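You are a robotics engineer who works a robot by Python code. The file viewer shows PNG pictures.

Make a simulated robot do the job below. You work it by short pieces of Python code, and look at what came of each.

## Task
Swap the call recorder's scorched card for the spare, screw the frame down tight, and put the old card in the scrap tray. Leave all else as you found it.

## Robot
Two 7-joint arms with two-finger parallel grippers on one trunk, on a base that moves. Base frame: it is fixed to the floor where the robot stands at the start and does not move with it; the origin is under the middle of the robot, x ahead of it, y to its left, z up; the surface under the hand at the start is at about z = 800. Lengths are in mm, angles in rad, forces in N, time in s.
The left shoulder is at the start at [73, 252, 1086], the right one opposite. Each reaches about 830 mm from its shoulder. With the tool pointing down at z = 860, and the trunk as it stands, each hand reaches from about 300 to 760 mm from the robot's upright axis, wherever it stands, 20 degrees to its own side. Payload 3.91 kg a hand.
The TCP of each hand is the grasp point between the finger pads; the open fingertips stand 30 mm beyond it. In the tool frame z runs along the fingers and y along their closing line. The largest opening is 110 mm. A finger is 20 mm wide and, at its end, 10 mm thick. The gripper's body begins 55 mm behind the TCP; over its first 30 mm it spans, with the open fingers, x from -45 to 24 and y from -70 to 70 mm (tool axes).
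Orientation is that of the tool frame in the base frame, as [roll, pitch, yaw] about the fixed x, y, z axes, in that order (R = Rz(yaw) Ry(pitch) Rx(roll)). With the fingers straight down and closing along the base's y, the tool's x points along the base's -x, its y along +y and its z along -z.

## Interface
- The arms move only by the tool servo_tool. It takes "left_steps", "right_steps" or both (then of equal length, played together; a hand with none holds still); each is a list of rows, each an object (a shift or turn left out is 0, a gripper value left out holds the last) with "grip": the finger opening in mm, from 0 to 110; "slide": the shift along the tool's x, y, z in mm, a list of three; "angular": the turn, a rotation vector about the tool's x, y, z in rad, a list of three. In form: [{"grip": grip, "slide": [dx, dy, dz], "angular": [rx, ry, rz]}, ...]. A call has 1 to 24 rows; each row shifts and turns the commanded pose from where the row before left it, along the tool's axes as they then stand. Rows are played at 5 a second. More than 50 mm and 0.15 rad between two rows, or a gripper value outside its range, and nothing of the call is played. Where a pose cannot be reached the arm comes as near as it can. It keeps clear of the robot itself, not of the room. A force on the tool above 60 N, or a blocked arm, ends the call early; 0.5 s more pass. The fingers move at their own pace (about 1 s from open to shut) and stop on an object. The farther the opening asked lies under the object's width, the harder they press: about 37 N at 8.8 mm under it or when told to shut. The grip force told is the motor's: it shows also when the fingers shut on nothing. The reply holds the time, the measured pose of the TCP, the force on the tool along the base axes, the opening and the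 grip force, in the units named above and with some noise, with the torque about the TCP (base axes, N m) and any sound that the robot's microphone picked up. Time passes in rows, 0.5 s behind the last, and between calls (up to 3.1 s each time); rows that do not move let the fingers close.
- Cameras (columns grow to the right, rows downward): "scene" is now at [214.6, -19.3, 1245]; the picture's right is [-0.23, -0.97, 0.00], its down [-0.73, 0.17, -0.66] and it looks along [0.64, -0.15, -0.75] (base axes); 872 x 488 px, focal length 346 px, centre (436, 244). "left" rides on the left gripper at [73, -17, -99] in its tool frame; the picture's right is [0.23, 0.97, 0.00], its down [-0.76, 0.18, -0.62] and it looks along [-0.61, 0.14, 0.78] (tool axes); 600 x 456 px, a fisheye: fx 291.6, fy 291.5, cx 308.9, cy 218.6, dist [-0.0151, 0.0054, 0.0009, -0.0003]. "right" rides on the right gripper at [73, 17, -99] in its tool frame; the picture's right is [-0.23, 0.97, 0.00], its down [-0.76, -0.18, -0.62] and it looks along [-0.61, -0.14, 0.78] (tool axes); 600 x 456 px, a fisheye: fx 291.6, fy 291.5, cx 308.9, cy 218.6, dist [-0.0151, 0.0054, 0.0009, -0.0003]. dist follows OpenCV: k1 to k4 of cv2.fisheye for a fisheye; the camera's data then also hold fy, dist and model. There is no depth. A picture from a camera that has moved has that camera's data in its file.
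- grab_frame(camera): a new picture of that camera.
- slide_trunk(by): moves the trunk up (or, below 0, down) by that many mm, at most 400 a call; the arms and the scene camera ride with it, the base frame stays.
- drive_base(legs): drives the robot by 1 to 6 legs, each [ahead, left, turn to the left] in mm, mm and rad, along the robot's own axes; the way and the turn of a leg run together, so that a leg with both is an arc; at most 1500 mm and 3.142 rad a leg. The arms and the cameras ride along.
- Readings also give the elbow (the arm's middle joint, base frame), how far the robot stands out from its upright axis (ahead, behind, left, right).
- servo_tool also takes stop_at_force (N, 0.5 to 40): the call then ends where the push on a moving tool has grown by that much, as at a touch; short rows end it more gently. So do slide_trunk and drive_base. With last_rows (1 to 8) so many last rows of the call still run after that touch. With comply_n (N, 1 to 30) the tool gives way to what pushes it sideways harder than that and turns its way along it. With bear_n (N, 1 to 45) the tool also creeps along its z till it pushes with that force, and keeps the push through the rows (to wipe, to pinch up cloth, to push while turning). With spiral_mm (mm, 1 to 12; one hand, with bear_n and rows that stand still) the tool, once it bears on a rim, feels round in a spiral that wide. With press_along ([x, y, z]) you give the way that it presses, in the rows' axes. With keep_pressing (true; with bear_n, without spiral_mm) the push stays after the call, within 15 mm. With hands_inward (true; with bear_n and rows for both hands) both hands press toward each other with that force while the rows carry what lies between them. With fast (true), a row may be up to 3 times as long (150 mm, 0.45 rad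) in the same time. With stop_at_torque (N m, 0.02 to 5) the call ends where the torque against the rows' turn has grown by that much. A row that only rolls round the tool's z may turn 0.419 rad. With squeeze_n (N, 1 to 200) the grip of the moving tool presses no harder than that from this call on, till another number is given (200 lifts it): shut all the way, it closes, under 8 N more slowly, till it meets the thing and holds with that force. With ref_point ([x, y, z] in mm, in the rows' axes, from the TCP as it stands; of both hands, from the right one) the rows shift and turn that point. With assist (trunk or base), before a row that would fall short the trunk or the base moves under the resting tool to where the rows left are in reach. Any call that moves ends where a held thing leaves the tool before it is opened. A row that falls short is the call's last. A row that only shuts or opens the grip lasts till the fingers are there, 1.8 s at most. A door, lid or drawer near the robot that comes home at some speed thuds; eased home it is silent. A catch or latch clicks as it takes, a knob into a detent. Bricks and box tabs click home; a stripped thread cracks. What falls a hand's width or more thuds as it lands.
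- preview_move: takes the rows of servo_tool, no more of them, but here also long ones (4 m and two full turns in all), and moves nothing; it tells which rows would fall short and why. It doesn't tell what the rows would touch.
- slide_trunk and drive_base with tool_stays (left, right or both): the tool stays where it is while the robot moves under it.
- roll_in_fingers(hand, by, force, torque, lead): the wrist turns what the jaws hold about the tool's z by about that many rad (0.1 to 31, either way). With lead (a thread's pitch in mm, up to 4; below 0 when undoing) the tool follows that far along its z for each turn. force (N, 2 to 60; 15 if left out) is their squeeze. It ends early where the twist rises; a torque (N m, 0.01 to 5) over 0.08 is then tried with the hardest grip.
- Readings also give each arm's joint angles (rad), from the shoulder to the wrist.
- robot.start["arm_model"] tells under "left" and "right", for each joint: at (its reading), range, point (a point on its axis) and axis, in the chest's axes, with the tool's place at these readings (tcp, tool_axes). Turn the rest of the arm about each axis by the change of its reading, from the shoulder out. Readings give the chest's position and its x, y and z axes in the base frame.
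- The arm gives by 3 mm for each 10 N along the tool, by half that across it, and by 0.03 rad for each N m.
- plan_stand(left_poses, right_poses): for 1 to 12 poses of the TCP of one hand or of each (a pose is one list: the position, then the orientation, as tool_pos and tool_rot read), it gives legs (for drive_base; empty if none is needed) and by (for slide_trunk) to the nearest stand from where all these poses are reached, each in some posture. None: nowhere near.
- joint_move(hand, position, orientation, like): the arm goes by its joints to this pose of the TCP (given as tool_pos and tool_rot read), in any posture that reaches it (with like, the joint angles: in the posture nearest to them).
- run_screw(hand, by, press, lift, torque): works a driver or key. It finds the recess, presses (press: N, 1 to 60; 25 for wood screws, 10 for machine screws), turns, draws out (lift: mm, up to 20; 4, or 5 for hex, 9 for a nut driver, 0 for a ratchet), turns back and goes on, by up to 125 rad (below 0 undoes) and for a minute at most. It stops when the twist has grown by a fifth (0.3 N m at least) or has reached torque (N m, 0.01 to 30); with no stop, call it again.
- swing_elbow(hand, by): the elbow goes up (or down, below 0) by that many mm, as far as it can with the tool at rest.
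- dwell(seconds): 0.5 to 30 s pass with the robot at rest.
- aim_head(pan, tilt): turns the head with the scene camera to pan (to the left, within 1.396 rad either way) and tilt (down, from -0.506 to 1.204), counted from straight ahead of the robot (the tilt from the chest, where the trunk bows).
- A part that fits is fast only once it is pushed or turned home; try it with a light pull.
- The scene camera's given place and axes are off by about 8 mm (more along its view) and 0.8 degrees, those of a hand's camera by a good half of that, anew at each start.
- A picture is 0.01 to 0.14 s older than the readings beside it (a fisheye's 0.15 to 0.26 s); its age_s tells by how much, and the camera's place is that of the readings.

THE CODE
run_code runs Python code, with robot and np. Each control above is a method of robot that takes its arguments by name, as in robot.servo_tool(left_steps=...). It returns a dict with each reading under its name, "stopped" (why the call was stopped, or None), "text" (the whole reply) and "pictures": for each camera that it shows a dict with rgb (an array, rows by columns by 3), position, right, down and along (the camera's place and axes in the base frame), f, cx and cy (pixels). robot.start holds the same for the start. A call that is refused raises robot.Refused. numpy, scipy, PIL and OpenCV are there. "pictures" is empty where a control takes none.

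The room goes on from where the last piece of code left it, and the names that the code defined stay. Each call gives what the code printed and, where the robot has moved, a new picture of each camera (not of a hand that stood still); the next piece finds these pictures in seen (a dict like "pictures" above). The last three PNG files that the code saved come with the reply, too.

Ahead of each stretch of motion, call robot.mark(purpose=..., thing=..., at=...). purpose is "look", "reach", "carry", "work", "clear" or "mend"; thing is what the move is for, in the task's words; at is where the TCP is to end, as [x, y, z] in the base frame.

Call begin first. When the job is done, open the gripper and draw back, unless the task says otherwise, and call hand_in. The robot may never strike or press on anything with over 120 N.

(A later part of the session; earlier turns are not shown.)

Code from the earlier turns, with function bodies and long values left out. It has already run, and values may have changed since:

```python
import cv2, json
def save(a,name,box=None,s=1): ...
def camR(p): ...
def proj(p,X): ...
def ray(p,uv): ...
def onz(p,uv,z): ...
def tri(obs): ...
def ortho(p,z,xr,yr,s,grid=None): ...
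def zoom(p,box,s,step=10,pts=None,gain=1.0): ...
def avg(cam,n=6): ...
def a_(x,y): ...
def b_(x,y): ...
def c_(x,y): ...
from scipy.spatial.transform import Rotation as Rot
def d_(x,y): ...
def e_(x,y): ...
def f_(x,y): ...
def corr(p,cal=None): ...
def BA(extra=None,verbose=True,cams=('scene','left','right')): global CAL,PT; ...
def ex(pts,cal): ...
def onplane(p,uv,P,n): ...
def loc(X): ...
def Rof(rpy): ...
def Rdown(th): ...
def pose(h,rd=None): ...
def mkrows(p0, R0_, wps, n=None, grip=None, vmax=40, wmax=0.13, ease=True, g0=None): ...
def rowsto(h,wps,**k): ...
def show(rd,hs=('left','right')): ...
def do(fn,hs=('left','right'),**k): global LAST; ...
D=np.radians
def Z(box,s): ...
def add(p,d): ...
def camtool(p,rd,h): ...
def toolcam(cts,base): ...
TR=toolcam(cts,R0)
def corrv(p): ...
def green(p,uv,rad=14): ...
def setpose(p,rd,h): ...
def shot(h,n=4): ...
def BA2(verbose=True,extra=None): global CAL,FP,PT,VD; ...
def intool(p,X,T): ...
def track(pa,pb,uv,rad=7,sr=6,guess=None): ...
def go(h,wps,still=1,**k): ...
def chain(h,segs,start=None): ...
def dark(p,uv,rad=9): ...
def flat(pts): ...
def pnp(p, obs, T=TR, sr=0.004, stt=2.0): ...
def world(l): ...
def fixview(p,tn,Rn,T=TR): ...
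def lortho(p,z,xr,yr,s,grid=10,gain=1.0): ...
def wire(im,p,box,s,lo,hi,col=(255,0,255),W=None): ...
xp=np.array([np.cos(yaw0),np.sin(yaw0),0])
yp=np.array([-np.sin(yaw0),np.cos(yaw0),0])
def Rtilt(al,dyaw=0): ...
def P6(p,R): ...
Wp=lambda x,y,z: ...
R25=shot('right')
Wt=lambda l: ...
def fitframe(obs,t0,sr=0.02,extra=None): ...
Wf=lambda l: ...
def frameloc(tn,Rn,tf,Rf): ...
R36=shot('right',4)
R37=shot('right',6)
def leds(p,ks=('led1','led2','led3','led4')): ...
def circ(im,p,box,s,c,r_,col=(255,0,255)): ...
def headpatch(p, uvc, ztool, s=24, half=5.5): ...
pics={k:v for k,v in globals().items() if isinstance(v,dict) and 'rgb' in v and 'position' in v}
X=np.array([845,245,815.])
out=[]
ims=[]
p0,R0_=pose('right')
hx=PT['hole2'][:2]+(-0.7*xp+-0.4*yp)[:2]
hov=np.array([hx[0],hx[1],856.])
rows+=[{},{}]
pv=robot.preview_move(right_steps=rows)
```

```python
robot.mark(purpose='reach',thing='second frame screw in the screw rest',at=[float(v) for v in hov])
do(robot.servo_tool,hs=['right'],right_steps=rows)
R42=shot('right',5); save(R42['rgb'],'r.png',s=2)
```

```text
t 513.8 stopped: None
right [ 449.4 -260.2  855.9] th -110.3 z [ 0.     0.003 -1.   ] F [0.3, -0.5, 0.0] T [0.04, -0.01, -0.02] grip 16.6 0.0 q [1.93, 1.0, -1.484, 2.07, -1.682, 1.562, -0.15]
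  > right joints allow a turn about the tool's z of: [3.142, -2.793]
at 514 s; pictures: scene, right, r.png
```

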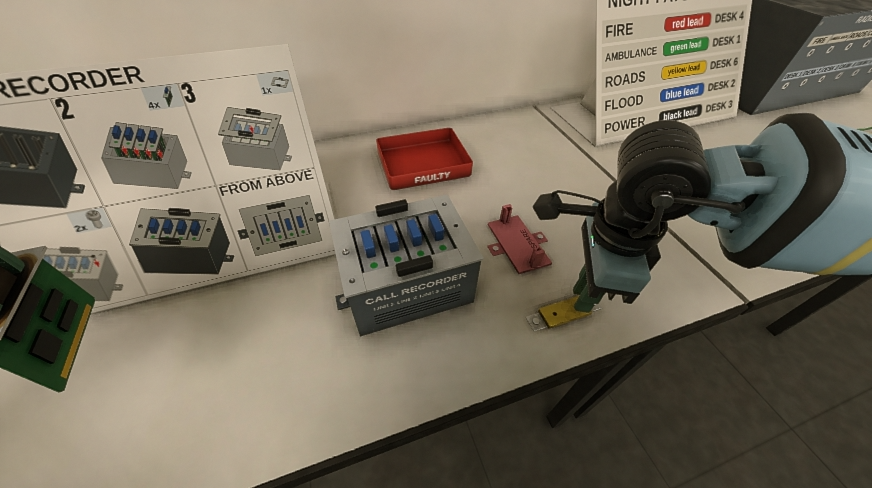

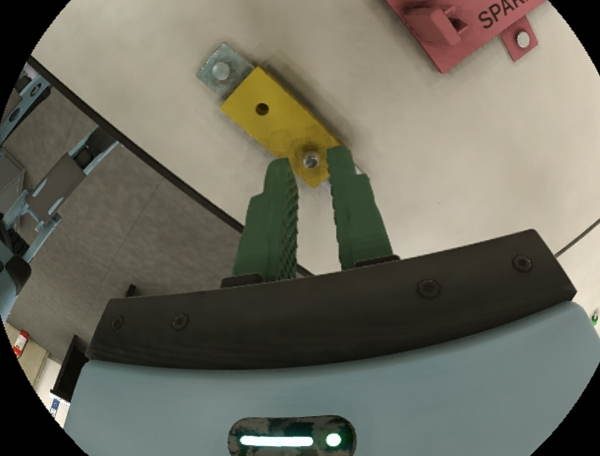

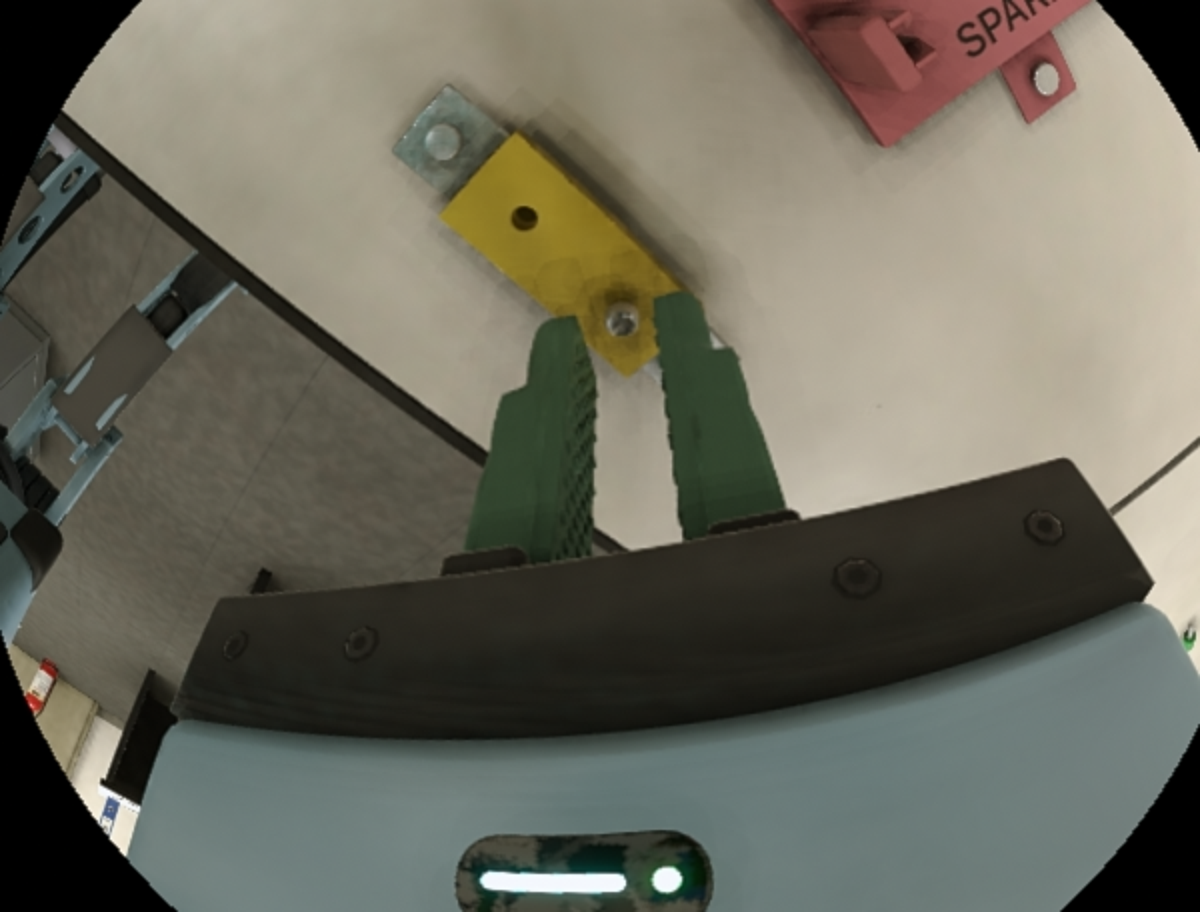

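```python
c=corr(R42)
ks=['hole1','hole2','boltY1','boltS2','yFL','yFR','yBR']
pts=[proj(c,PT[k]) for k in ks]
print({k:np.round(q,1).tolist() for k,q in zip(ks,pts)})
box=(190,35,370,200)
save(zoom(R42,box,7,pts=pts,gain=1.2),'a.png')
box2=(500,20,545,65)
box3=(290,140,335,185)
save(np.hstack([zoom(R42,box2,14,pts=pts,gain=1.2),zoom(R42,box3,14,pts=pts,gain=1.4)]),'b.png')
print(dark(R42,(262,109)))
```

```text
{'hole1': [263.2, 108.2], 'hole2': [312.7, 153.1], 'boltY1': [222.6, 70.0], 'boltS2': [522.8, 39.1], 'yFL': [220.6, 107.1], 'yFR': [314.4, 187.5], 'yBR': [353.5, 156.1]}
(array([261.6877363 , 108.83814859]), np.float64(13.163879544228013))
at 514 s; pictures: a.png, b.png
```

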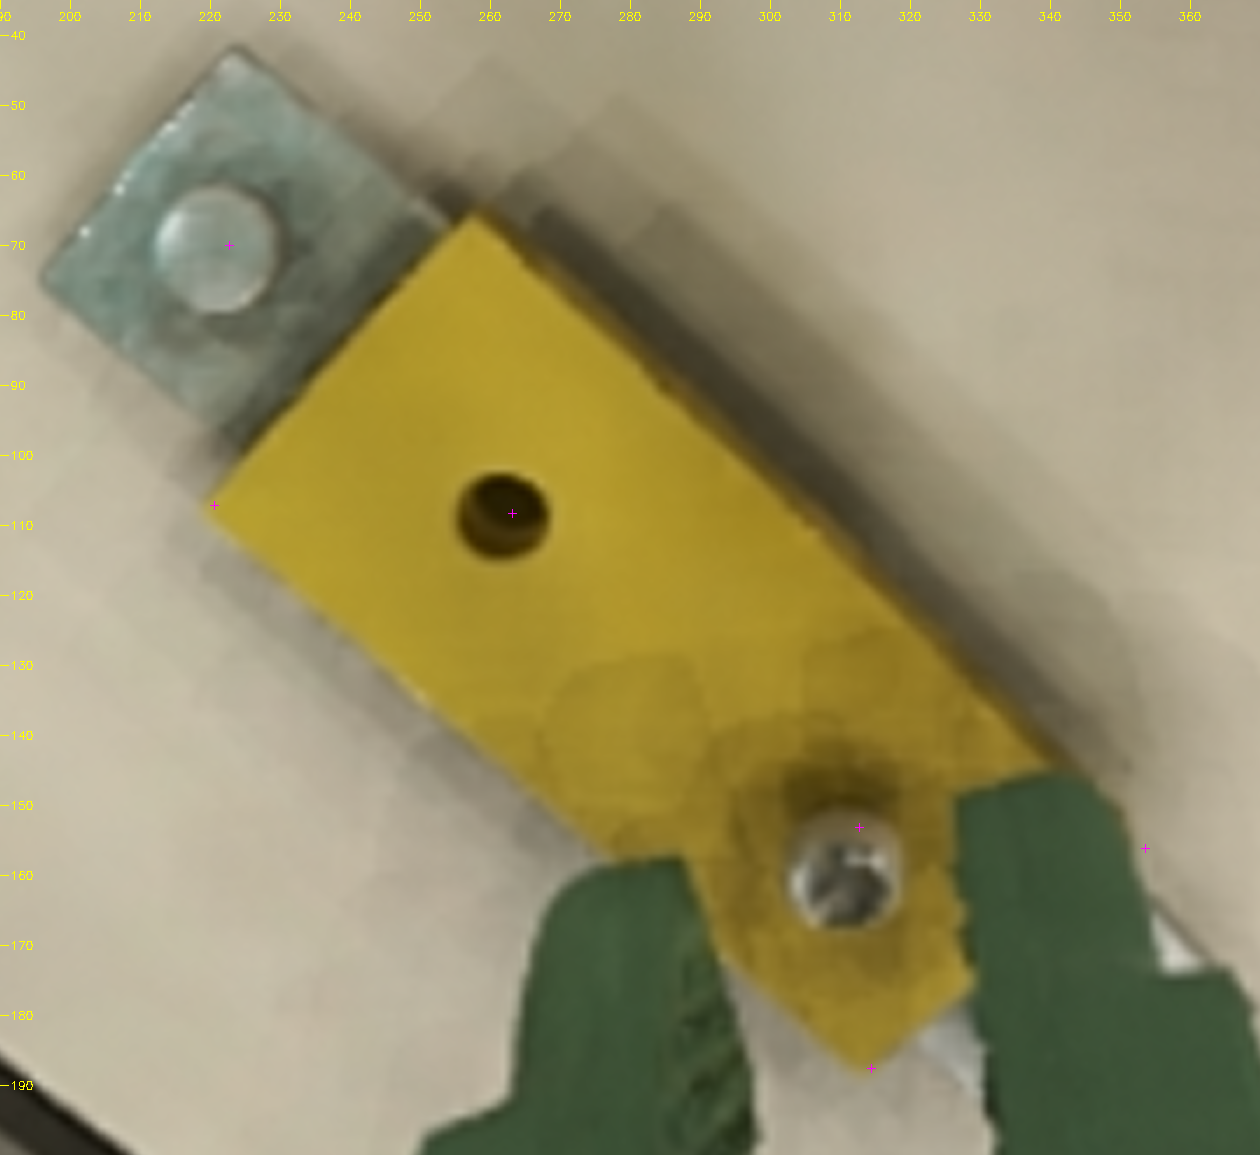

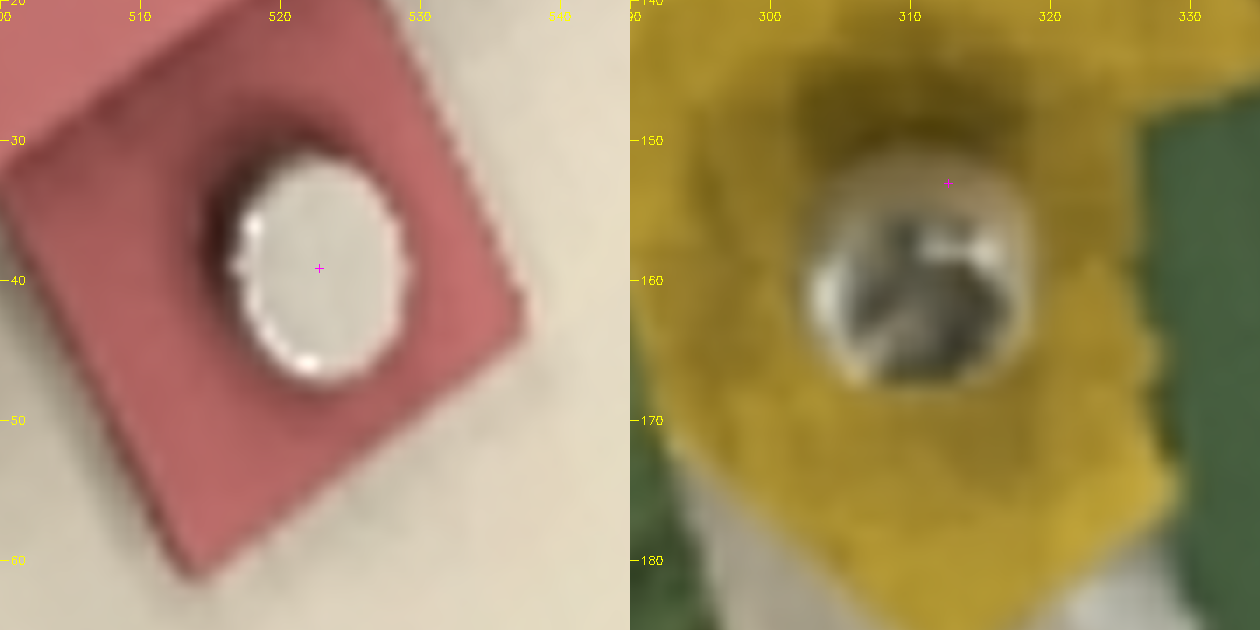

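```python
obs=[('hole1',(261.7,108.8)),('boltY1',(221.0,70.8)),('boltS2',(523.2,39.1)),('yFL',(218.6,107.8)),('yFR',(313.2,188.6))]
tn,Rn=pnp(R42,obs); print(tn,Rn[:,2])
V=fixview(R42,tn,Rn)
for z in (811.5,812.3,813):
    H=onz(V,(310.7,159.1),z); print(z,H.round(2),'tool',((H-tn)@Rn).round(2), (H-PT['hole2']).round(2))
ct=corr(TR)
for z in (28,29,30,31): print(z,proj(ct,np.array([0,0,z])).round(1))
ims=[zoom(pics[k],(285,145,340,200),9,gain=1.4,pts=[(310.5,172)]) for k in ('R36','R37','R38')]
save(np.hstack(ims),'a.png'); print([pics[k]['tool'][0] for k in ('R35','R36','R37','R38')])
```

```text
pnp shift [ 0.58 -0.36 -1.07] [0.6 0.1 0.1] res [0.19 0.27 0.06 0.23 0.11]
[ 449.98452466 -260.55639206  854.83220677] [-1.56915531e-05  3.34256715e-03 -9.99994413e-01]
811.5 [ 449.28 -261.16  811.5 ] tool [-0.95 -0.4  43.33] [-1.02 -0.6   3.98]
812.3 [ 449.49 -260.82  812.3 ] tool [-0.55 -0.32 42.53] [-0.8  -0.26  4.78]
813 [ 449.68 -260.52  813.  ] tool [-0.2  -0.25 41.83] [-0.62  0.04  5.48]
28 [311.6 171.7]
29 [311.6 170.7]
30 [311.5 169.7]
31 [311.5 168.7]
[array([ 442.8, -224.6,  856.4]), array([ 443.9, -225.5,  841. ]), array([518.1,  47.5, 953.4]), array([516.3,  48. , 936.7])]
at 514 s; pictures: a.png
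```

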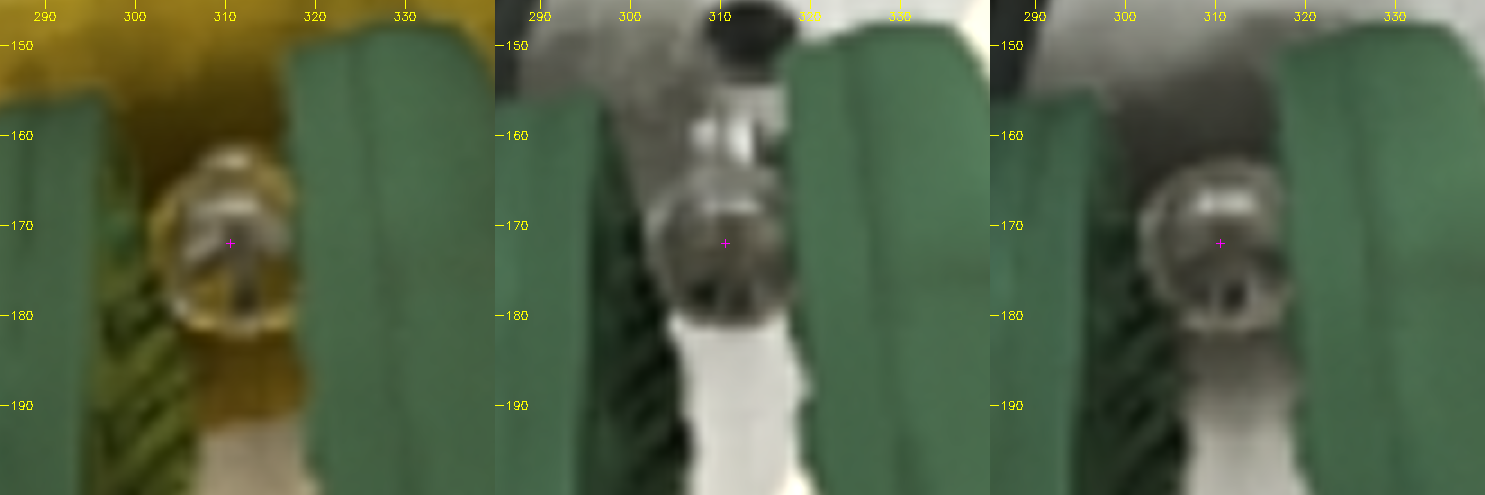

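```python
robot.mark(purpose='reach',thing='second frame screw in the screw rest',at=[449.5,-260.8,840.5])
rows=[{'slide':[-0.4,0.1,7.5]},{'slide':[-0.15,0,5]},{'slide':[0,0,2.0]},{},{'grip':0},{},{}]
do(robot.servo_tool,hs=['right'],right_steps=rows,squeeze_n=25)
R43=shot('right',5)
save(np.hstack([zoom(R43,(285,145,340,200),9,gain=1.4,pts=[(310.5,172)]),zoom(R36,(285,145,340,200),9,gain=1.4,pts=[(310.5,172)])]),'a.png')
```

```text
t 515.8 stopped: None
right [ 448.7 -261.5  839.7] th -110.4 z [-0.001  0.004 -1.   ] F [-0.4, 1.4, -0.2] T [0.03, -0.02, 0.03] grip 7.7 25.1 q [1.902, 1.0, -1.494, 2.068, -1.71, 1.538, -0.152]
  > right joints allow a turn about the tool's z of: [3.142, -2.793]
at 516 s; pictures: scene, right, a.png
```

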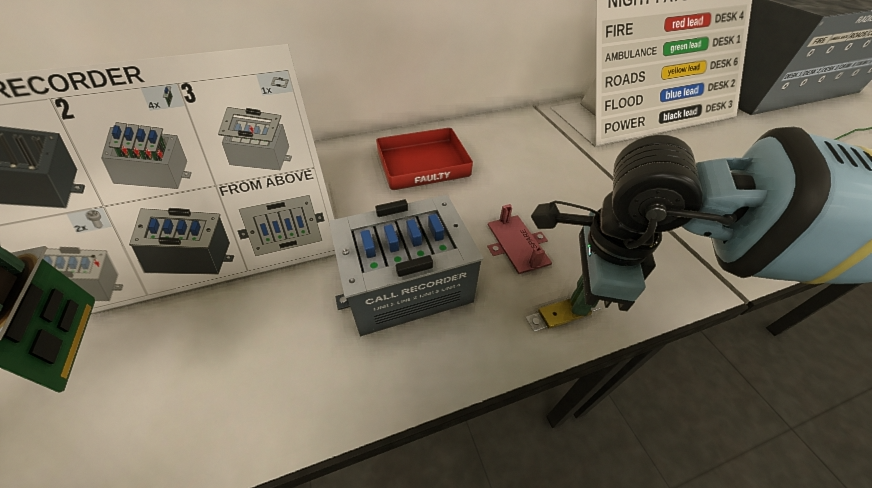

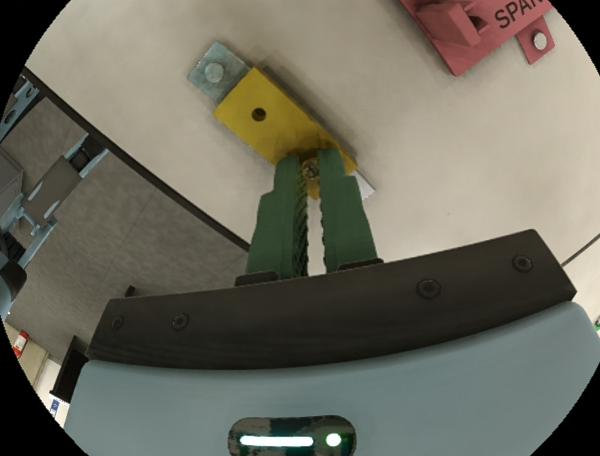

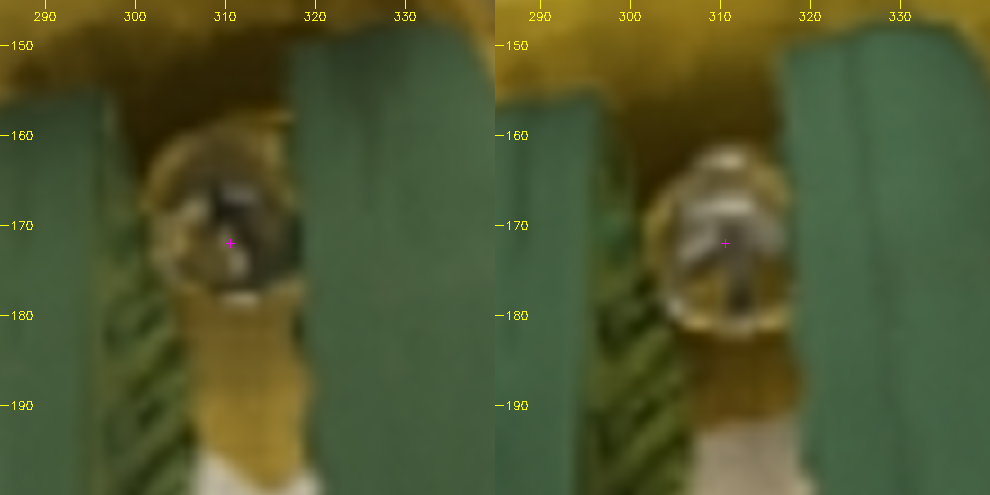

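```python
c=corr(R43)
ks=['hole1','boltY1','boltS2','yFL']
obs2=[]
for k,uv in obs[:4]:
    gs=proj(c,PT[k])+np.array(uv)-proj(corr(R42),PT[k])
    q,sc=track(R42,R43,uv,rad=9,sr=5,guess=gs); obs2.append((k,q)); print(k,q.round(1),round(sc,3))
tn2,Rn2=pnp(R43,obs2); print(tn2,Rn2[:,2])
V=fixview(R43,tn2,Rn2)
for z in (811.5,812.3,813):
    H=onz(V,(310.0,168.8),z); print(z,H.round(2),'tool',((H-tn2)@Rn2).round(2), (H-PT['hole2']).round(2))
print('hole2 in tool',((PT['hole2']-tn2)@Rn2).round(2))
save(zoom(R43,(280,135,350,205),14,gain=1.8),'a.png')
```

```text
hole1 [258.5 114. ] 0.966
boltY1 [213.9  72. ] 0.795
boltS2 [540.2  40.6] 0.976
yFL [212.1 111.7] 0.928
pnp shift [-0.11 -0.2   1.4 ] [ 1.7  0.1 -2.2] res [0.16 0.2  0.05 1.  ]
[ 448.59013298 -261.69691991  841.09671164] [-0.00294423  0.00441602 -0.99998592]
811.5 [ 448.28 -260.57  811.5 ] tool [ 0.86 -0.55 29.6 ] [-2.01 -0.01  3.98]
812.3 [ 448.52 -260.2   812.3 ] tool [ 1.29 -0.46 28.8 ] [-1.78  0.36  4.78]
813 [ 448.72 -259.88  813.  ] tool [ 1.66 -0.38 28.1 ] [-1.57  0.68  5.48]
hole2 in tool [ 1.55  1.35 33.58]
at 516 s; pictures: a.png
```

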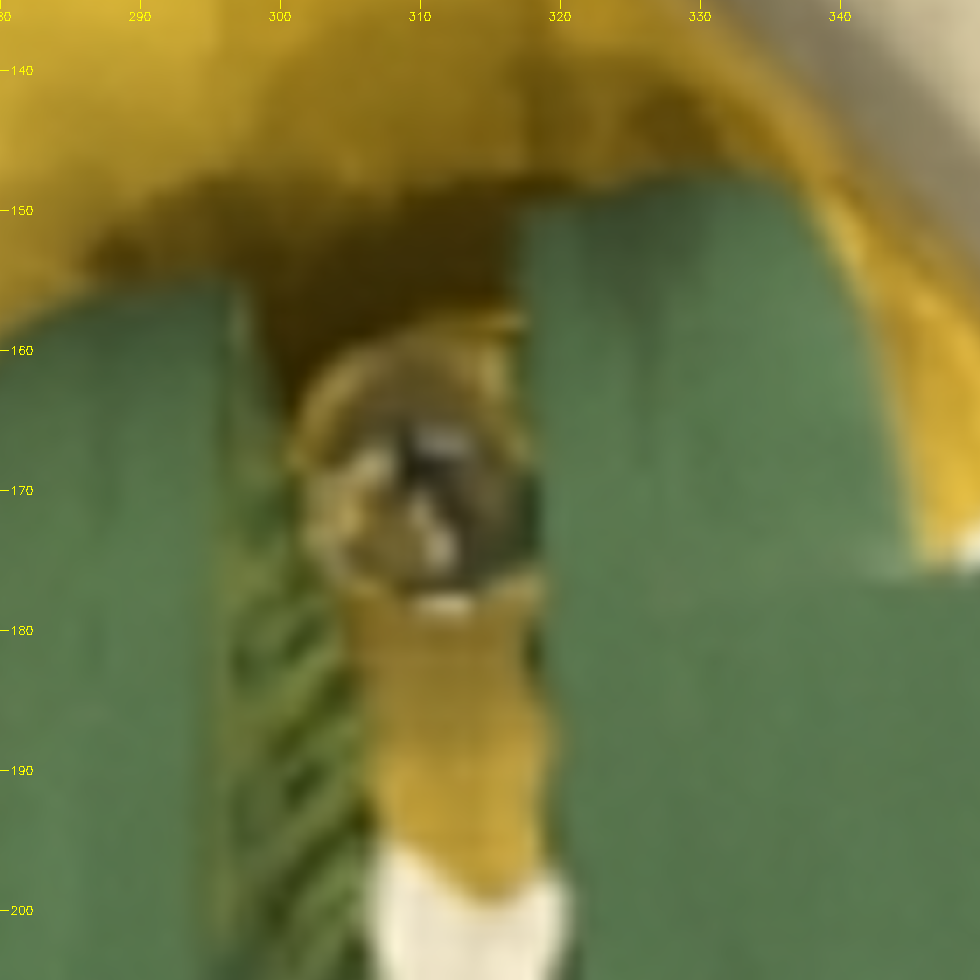

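```python
p0,R0_=pose('right')
hR=world([0,-74.1,953.]); Rh=Rdown(D(36)); hov=hR-Rh@np.array([1.3,-0.4,0])
a=p0+R0_@np.array([0.2,1.0,0])+[0,0,5]; b=a+[0,0,15]
rows=chain('right',[([(a,R0_)],dict(n=1,ease=False)),([(b,R0_)],dict(n=1,ease=False)),
  ([([470,-225,945],Rdown(D(-68))),([522,-135,968],Rdown(D(-8))),(hov,Rh)],dict(wmax=0.14,n=20))])+[{},{}]
print(len(rows),max(np.linalg.norm(r.get('angular',[0])) for r in rows),max(np.linalg.norm(r.get('slide',[0])) for r in rows))
pv=robot.preview_move(right_steps=rows); print(pv['text'][:300])
assert 'every row' in pv['text']
robot.mark(purpose='carry',thing='second frame screw to the right hole of the frame',at=[float(v) for v in hov])
do(robot.servo_tool,hs=['right'],right_steps=rows)
R44=shot('right',6)
save(np.hstack([zoom(R44,(285,135,340,200),11,gain=1.4,pts=[(310.5,172)]),zoom(R37,(285,135,340,200),11,gain=1.4,pts=[(310.5,172)])]),'a.png')
```

```text
24 0.1344693385477886 17.27514298179582
every row is in reach
t 520.7 stopped: None
right [543.  -96.3 952.4] th 35.8 z [-0.003 -0.006 -1.   ] F [0.6, 0.4, -0.3] T [-0.01, 0.0, 0.04] grip 7.7 24.6 q [2.091, 0.408, -1.396, 1.548, -1.585, 1.747, -2.63]
  > right joints allow a turn about the tool's z of: [5.585, -0.349]
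at 521 s; pictures: scene, right, a.png
```

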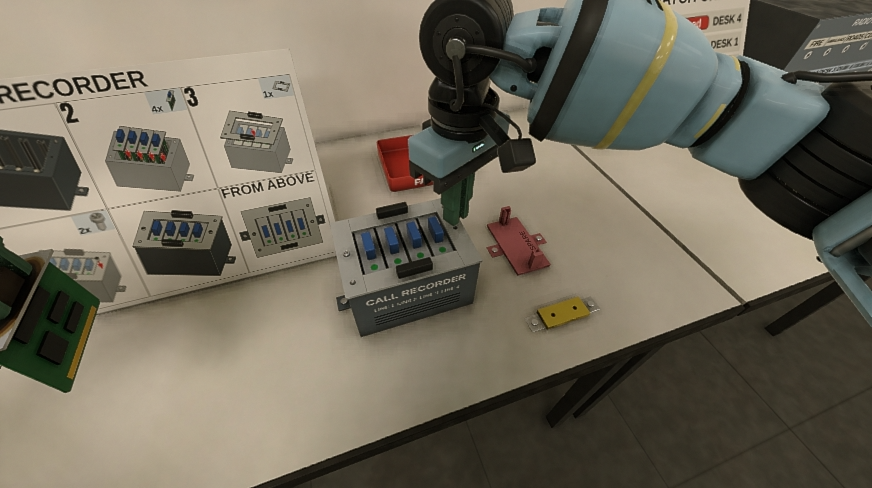

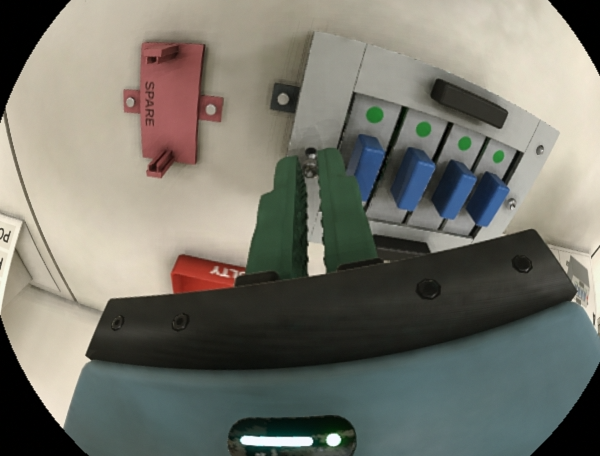

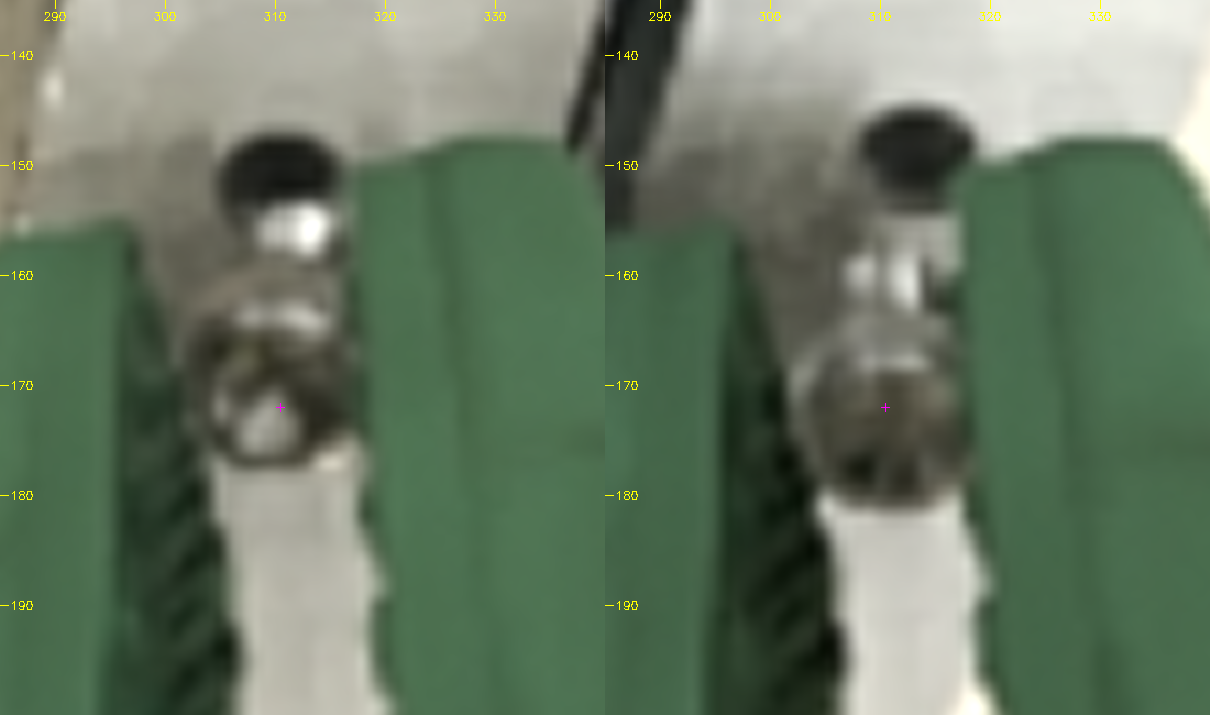

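```python
R44=shot('right',12)
ob=leds(R44); tn,Rn=pnp(R44,ob); print(tn,Rn[:,2])
V=fixview(R44,tn,Rn)
Hh=onz(V,(310.4,151.9),903.5); print('hole',Hh.round(2),loc(Hh).round(2),'tool',((Hh-tn)@Rn).round(2))
print('nominal hole tool',((world([0,-74.1,903.5])-tn)@Rn).round(2))
box=(296,142,326,186); s=22
ct=corr(TR)
def scr_overlay(p,hx,hy,hz,tx,ty):
    im=zoom(p,box,s,gain=1.7,step=5)
    ax=np.array([tx,ty,1.]); ax/=np.linalg.norm(ax); c0=np.array([hx,hy,hz])
    u=np.cross([0,1,0],ax); u/=np.linalg.norm(u); v=np.cross(ax,u); a=np.linspace(0,2*np.pi,49)
    for d,r_,col in ((-1.7,3.9,(255,0,255)),(1.7,4.5,(255,0,255)),(11.7,2.4,(0,255,255))):
        uv=(proj(ct,c0+d*ax+r_*(np.outer(np.cos(a),u)+np.outer(np.sin(a),v)))-box[:2])*s
        cv2.polylines(im,[np.round(uv*16).astype(np.int32)],False,col,1,cv2.LINE_AA,4)
    return im
save(np.hstack([zoom(R44,box,s,gain=1.7,step=5),scr_overlay(R44,1.3,-0.5,28.8,0,0)]),'a.png')
save(np.hstack([zoom(R37,box,s,gain=1.7,step=5),scr_overlay(R37,0,-0.4,28.2,0,0)]),'b.png')
```

```text
pnp shift [ 0.   -0.33  0.34] [ 0.1  0.1 -2.3] res [0.09 0.05 0.06 0.1 ]
[543.00414711 -96.62641609 952.73750196] [-0.00276821 -0.00659494 -0.99997442]
hole [542.61 -97.31 903.5 ] [-3.200e-01 -7.348e+01  9.035e+02] tool [ 0.42 -0.15 49.24]
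nominal hole tool [ 0.4  -0.84 49.24]
at 521 s; pictures: a.png, b.png
```

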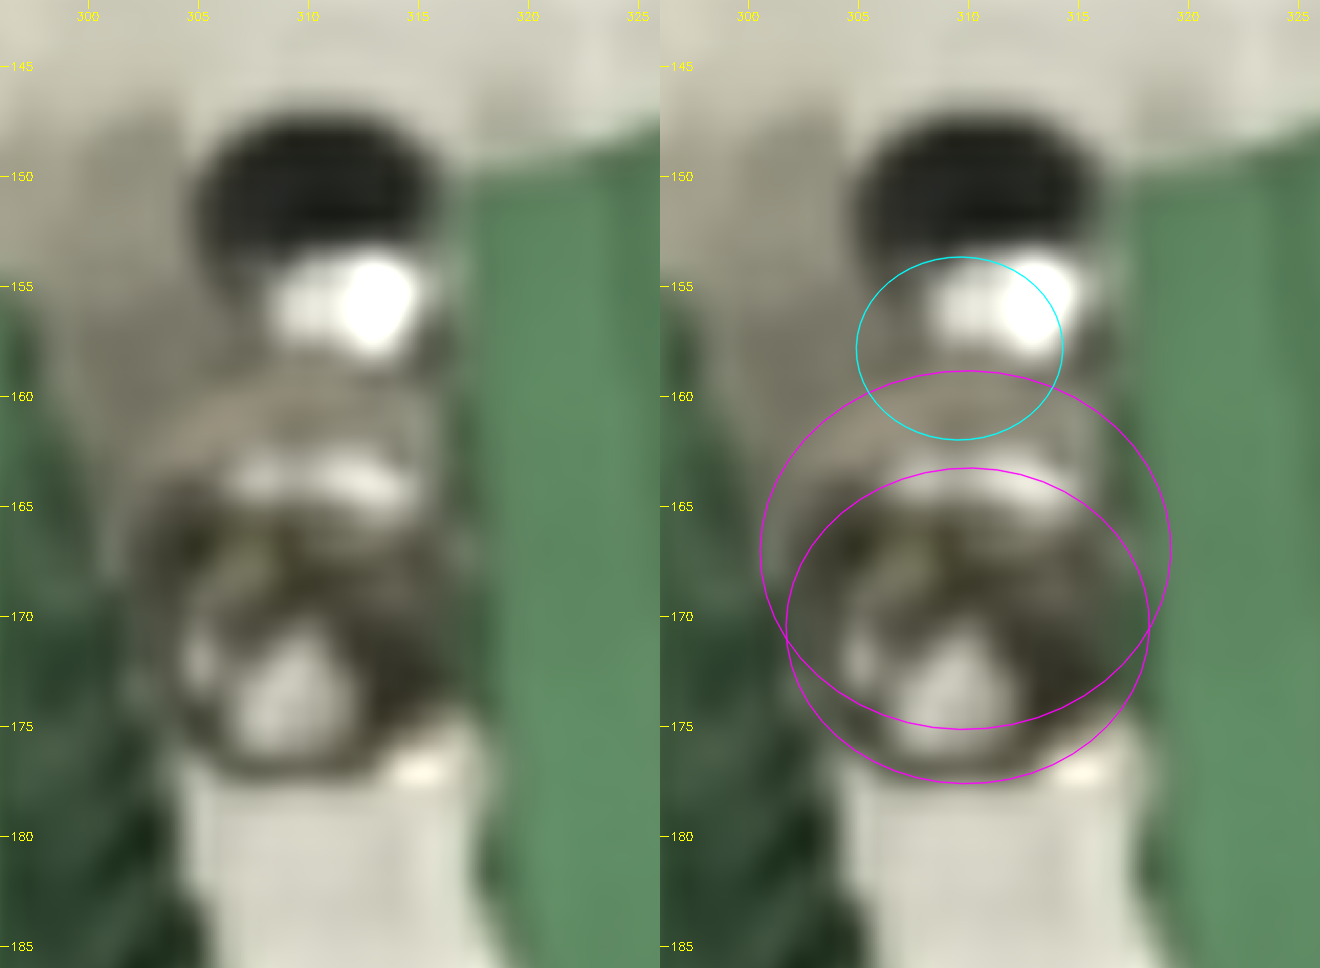

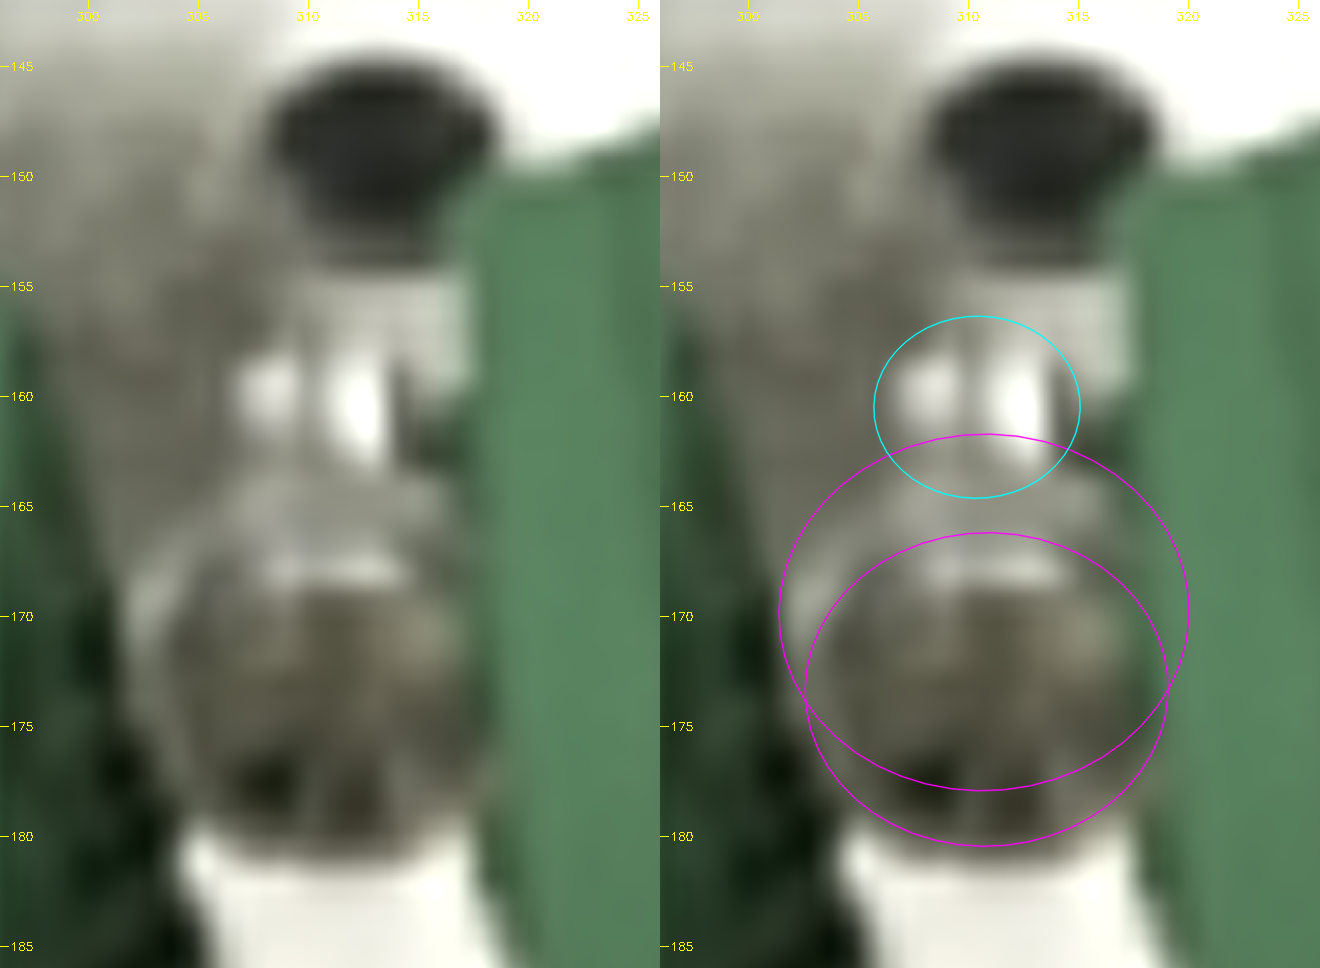

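```python
box=(298,146,322,182); s=20
save(np.hstack([scr_overlay(R44,1.35,-0.7,28.8,0.0,0.05),scr_overlay(R44,1.35,-0.75,28.8,0.01,0.10),scr_overlay(R44,1.35,-0.8,28.8,0.02,0.15)]),'a.png')
g=R44['rgb'].mean(2)
np.set_printoptions(linewidth=220)
print(np.arange(300,320))
for v in range(146,181): print(v,np.round(g[v,300:320]).astype(int))
```

```text
[300 301 302 303 304 305 306 307 308 309 310 311 312 313 314 315 316 317 318 319]
146 [111 110 107 106 109 115 118 119 117 111 111 111 113 116 120 120 119 115 109 107]
147 [106 103  98  95 100 114 112 104  93  80  78  78  81  90 104 113 118 114 103 101]
148 [ 97  89  85  83  90 107  92  68  45  29  28  28  30  41  65  94 109 110 100  98]
149 [ 87  83  82  82  85  92  57  33  23  19  18  20  21  25  35  56  85 103  99  96]
150 [84 81 81 82 79 65 38 25 23 22 21 20 22 23 22 37 64 81 74 73]
151 [84 82 83 83 76 50 31 25 24 22 18 18 20 22 21 34 55 67 61 61]
152 [84 84 84 84 76 49 31 26 24 20 18 17 19 22 25 41 58 66 60 61]
153 [83 83 82 82 77 52 33 31 31 28 38 43 51 60 53 59 69 71 61 62]
154 [ 79  79  78  80  78  59  44  47  53  59  90 104 126 147 124  91  82  79  62  62]
155 [ 78  79  77  75  73  66  50  49  68  99 120 127 151 181 174 122  90  77  62  62]
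156 [ 73  74  72  70  69  68  61  57  75 115 134 138 162 191 171 108  75  70  63  63]
157 [ 68  67  67  67  68  68  66  61  72 104 118 123 147 172 137  78  56  63  62  63]
158 [ 66  65  65  67  69  67  64  59  64  80  81  87 107 123  97  60  50  58  61  64]
159 [68 65 65 67 69 66 62 64 71 77 77 80 78 73 70 57 56 61 62 64]
160 [69 66 64 65 68 72 76 78 79 78 78 80 78 73 76 72 62 56 60 63]
161 [68 67 65 68 73 79 83 83 78 72 72 76 77 77 80 81 65 50 58 63]
162 [64 66 68 73 78 82 81 84 83 75 76 84 88 84 77 81 65 48 56 63]
163 [ 56  61  68  73  75  75  74  90 101  93  95 110 117 108  82  78  64  50  55  62]
164 [ 51  59  65  62  55  55  71  96 107  96  99 116 131 135 117  89  62  47  54  62]
165 [ 47  60  61  54  45  45  52  66  72  65  69  77  92 108 102  79  57  47  52  61]
166 [45 62 55 45 37 33 40 50 51 44 52 59 69 79 73 60 55 56 55 62]
167 [46 63 50 39 32 28 44 56 53 38 47 55 60 61 53 47 54 63 60 63]
168 [47 58 48 39 36 43 58 64 57 39 35 39 44 48 51 45 49 56 57 62]
169 [46 43 43 40 41 58 61 57 47 35 35 38 43 50 54 48 46 48 49 60]
170 [39 36 44 44 46 62 54 46 42 45 52 44 38 41 44 45 44 44 46 59]
171 [33 32 43 45 52 76 59 48 53 71 77 55 35 33 34 38 42 43 45 59]
172 [ 32  32  44  46  57  91  73  64  77 102 100  70  42  31  29  32  38  44  46  60]
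173 [ 35  36  54  53  53  78  71  84 103 117 107  88  61  34  28  29  36  44  48  60]
174 [ 41  38  50  51  46  49  59  90 113 111 103  92  65  32  30  41  53  58  48  59]
175 [ 42  37  37  45  50  38  53  89 112 105  95  83  60  37  47  62  81  88  64  63]
176 [ 41  33  29  44  62  57  53  73  89  84  77  65  52  53  81 101 112 110  82  68]
177 [ 38  29  32  50  75  92  68  57  57  60  62  57  60  79 122 144 135 111  91  72]
178 [ 36  32  35  45  70 107 101  96  97 102 104 100 102 110 122 127 123 109  90  70]
179 [ 38  36  28  30  60 110 112 114 117 120 121 119 118 119 121 125 124 112  79  65]
180 [ 38  32  21  23  56 109 114 119 123 124 124 124 122 120 118 126 128 112  66  59]
at 521 s; pictures: a.png
```

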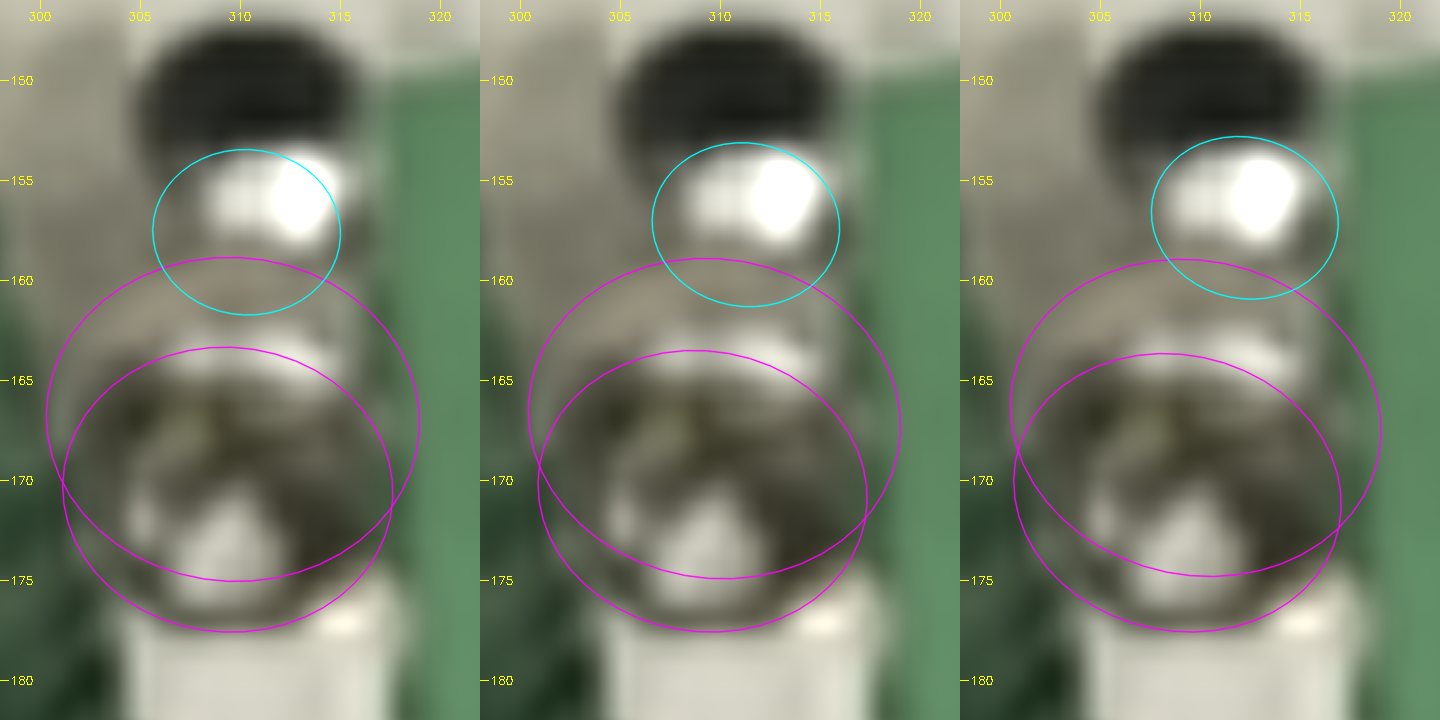

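```python
axs=np.array([0.01,0.115,1.]); axs/=np.linalg.norm(axs); headT=np.array([1.35,-0.75,28.8]); tipT=headT+11.7*axs
HOLE=world([-0.25,-73.7,903.5])
def align(Rn):
    w=Rn@axs; v=np.cross(w,[0,0,-1.]); return Rot.from_rotvec(v/np.linalg.norm(v)*np.arcsin(np.linalg.norm(v))).as_matrix()@Rn
Rt=align(Rn); tt=HOLE+[0,0,2.5]-Rt@tipT
print(tt,Rt[:,2],'tip now',tn+Rn@tipT)
rows=mkrows(tn,Rn,[(tt,Rt)],n=3,ease=False)+[{},{}]
robot.mark(purpose='carry',thing='second frame screw into the right hole of the frame',at=[float(v) for v in tt-[0,0,6.5]])
do(robot.servo_tool,hs=['right'],right_steps=rows)
R45=shot('right',8)
ob=leds(R45); tn,Rn=pnp(R45,ob); print(tn,'screw axis',Rn@axs,'tip-hole',(tn+Rn@tipT-HOLE).round(2))
box=(296,142,326,186); s=20
V=fixview(R45,tn,Rn); im=scr_overlay(R45,1.35,-0.75,28.8,0.01,0.115); circ(im,V,box,s,HOLE,3.1,(0,255,0))
save(np.hstack([zoom(R45,box,s,gain=1.7,step=5),im]),'a.png')
```

```text
[541.21350102 -93.62386946 946.23774646] [ 0.07511878 -0.08664265 -0.99340335] tip now [541.36108641 -97.27959088 912.32250497]
t 521.8 stopped: None
right [542.9 -93.  948. ] th 36.1 z [ 0.076 -0.084 -0.994] F [-0.3, 0.4, 0.7] T [0.02, 0.01, 0.0] grip 7.7 24.3 q [2.108, 0.391, -1.442, 1.599, -1.665, 1.752, -2.576]
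  > right joints allow a turn about the tool's z of: [5.585, -0.349]
pnp shift [-1.4  -0.21 -0.6 ] [ 0.1  0.2 -0.4] res [0.02 0.06 0.09 0.05]
[541.4964072  -93.21319953 947.39705791] screw axis [ 4.18044861e-04  2.54664439e-03 -9.99996670e-01] tip-hole [0.31 0.52 3.65]
at 522 s; pictures: scene, right, a.png
```

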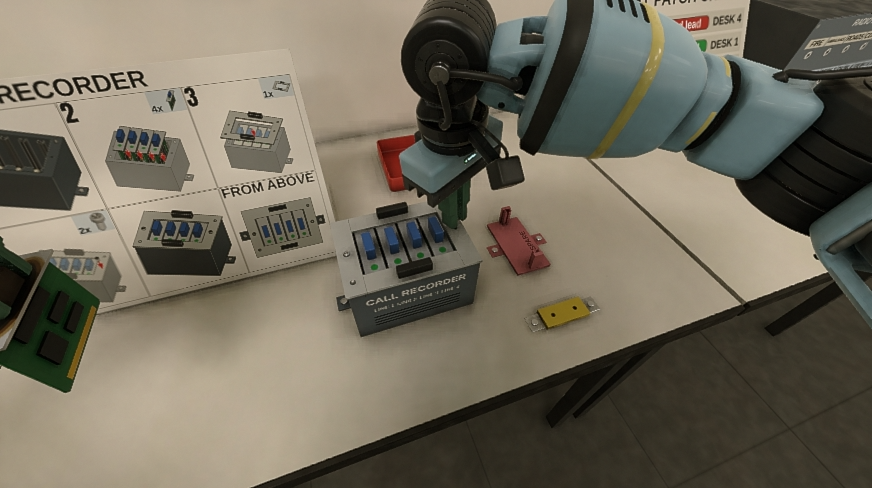

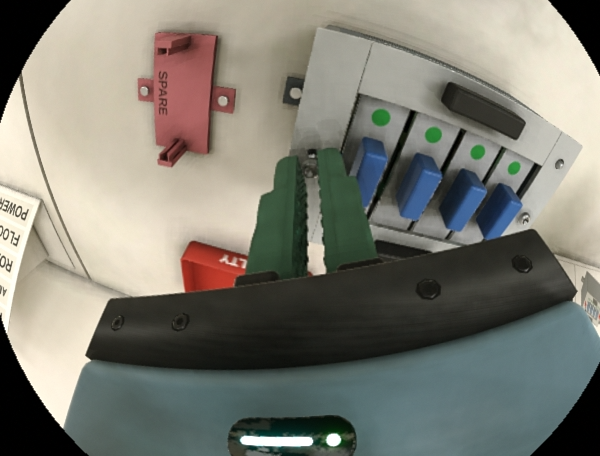

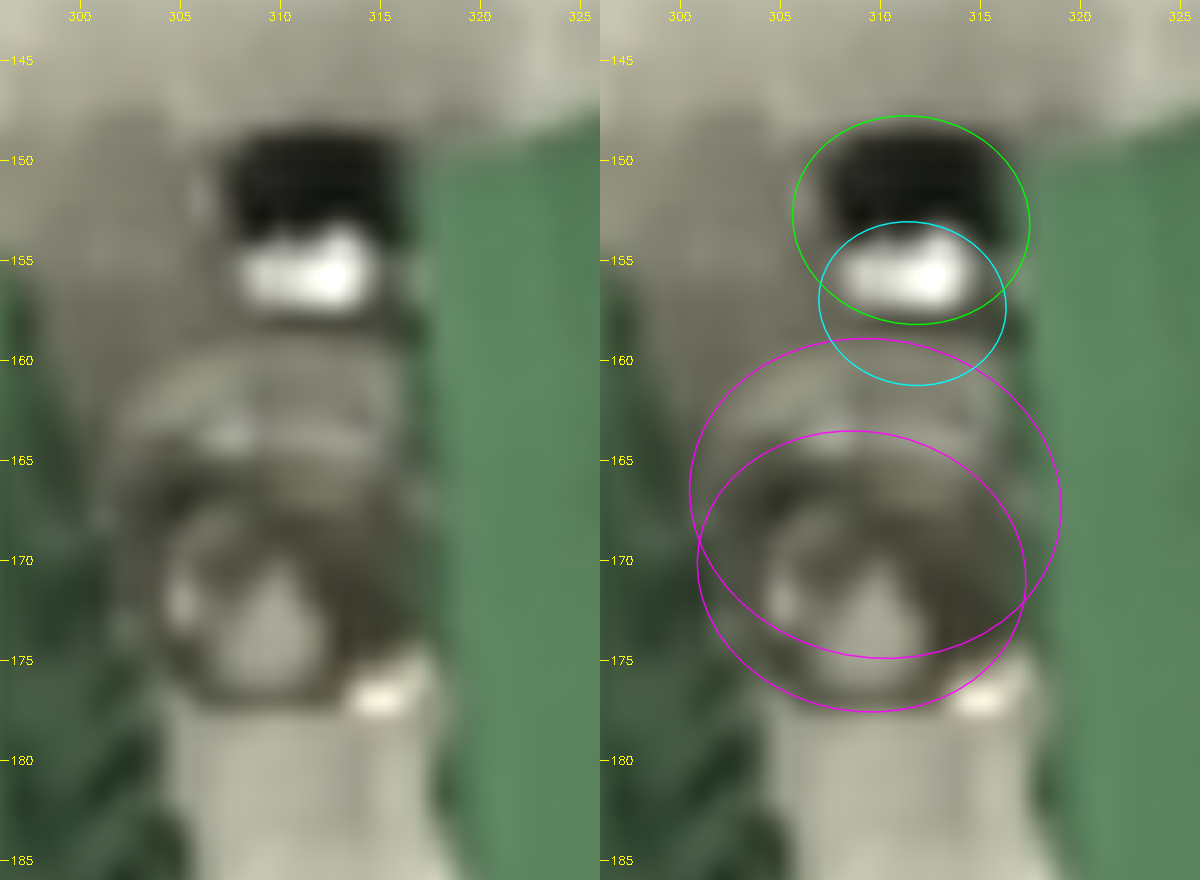

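```python
d=lambda v:[float(x) for x in Rn.T@np.array(v,float)]
rows=[{'slide':d([-0.3,-0.5,-1.8])},{'slide':d([0,0,-2])},{'slide':d([0,0,-2])},{'slide':d([0,0,-1.5])}]+[{'slide':d([0,0,-0.8])} for _ in range(5)]
do(robot.servo_tool,hs=['right'],right_steps=rows,stop_at_force=3)
R46=shot('right',8)
ob=leds(R46); tn,Rn=pnp(R46,ob); print(tn,'screw axis',Rn@axs,'tip-hole',(tn+Rn@tipT-HOLE).round(2))
V=fixview(R46,tn,Rn); im=scr_overlay(R46,1.35,-0.75,28.8,0.01,0.115); circ(im,V,box,s,HOLE,3.1,(0,255,0))
save(np.hstack([zoom(R46,box,s,gain=1.7,step=5),im]),'a.png')
```

```text
t 524.1 stopped: stopped in row 9 (right hand): the force on the tool changed by as much as was asked; the commanded pose now lies on the row's line, as far along as the tool got
right [541.2 -94.5 938.5] th 36.1 z [ 0.075 -0.082 -0.994] F [-0.7, -1.0, -0.5] T [-0.03, 0.04, 0.03] grip 7.6 24.8 q [2.093, 0.394, -1.449, 1.604, -1.677, 1.74, -2.576]
  > right joints allow a turn about the tool's z of: [5.585, -0.349]
  > stopped in row 9 (right hand): the force on the tool changed by as much as was asked; the commanded pose now lies on the row's line, as far along as the tool got
pnp shift [ 0.39  0.26 -0.97] [ 0.9  0.2 -0.9] res [0.08 0.03 0.02 0.06]
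[541.59065436 -94.23842264 937.52787822] screw axis [-2.92960272e-04  3.43626170e-03 -9.99994053e-01] tip-hole [ 0.37 -0.47 -6.22]
at 524 s; pictures: scene, right, a.png
```

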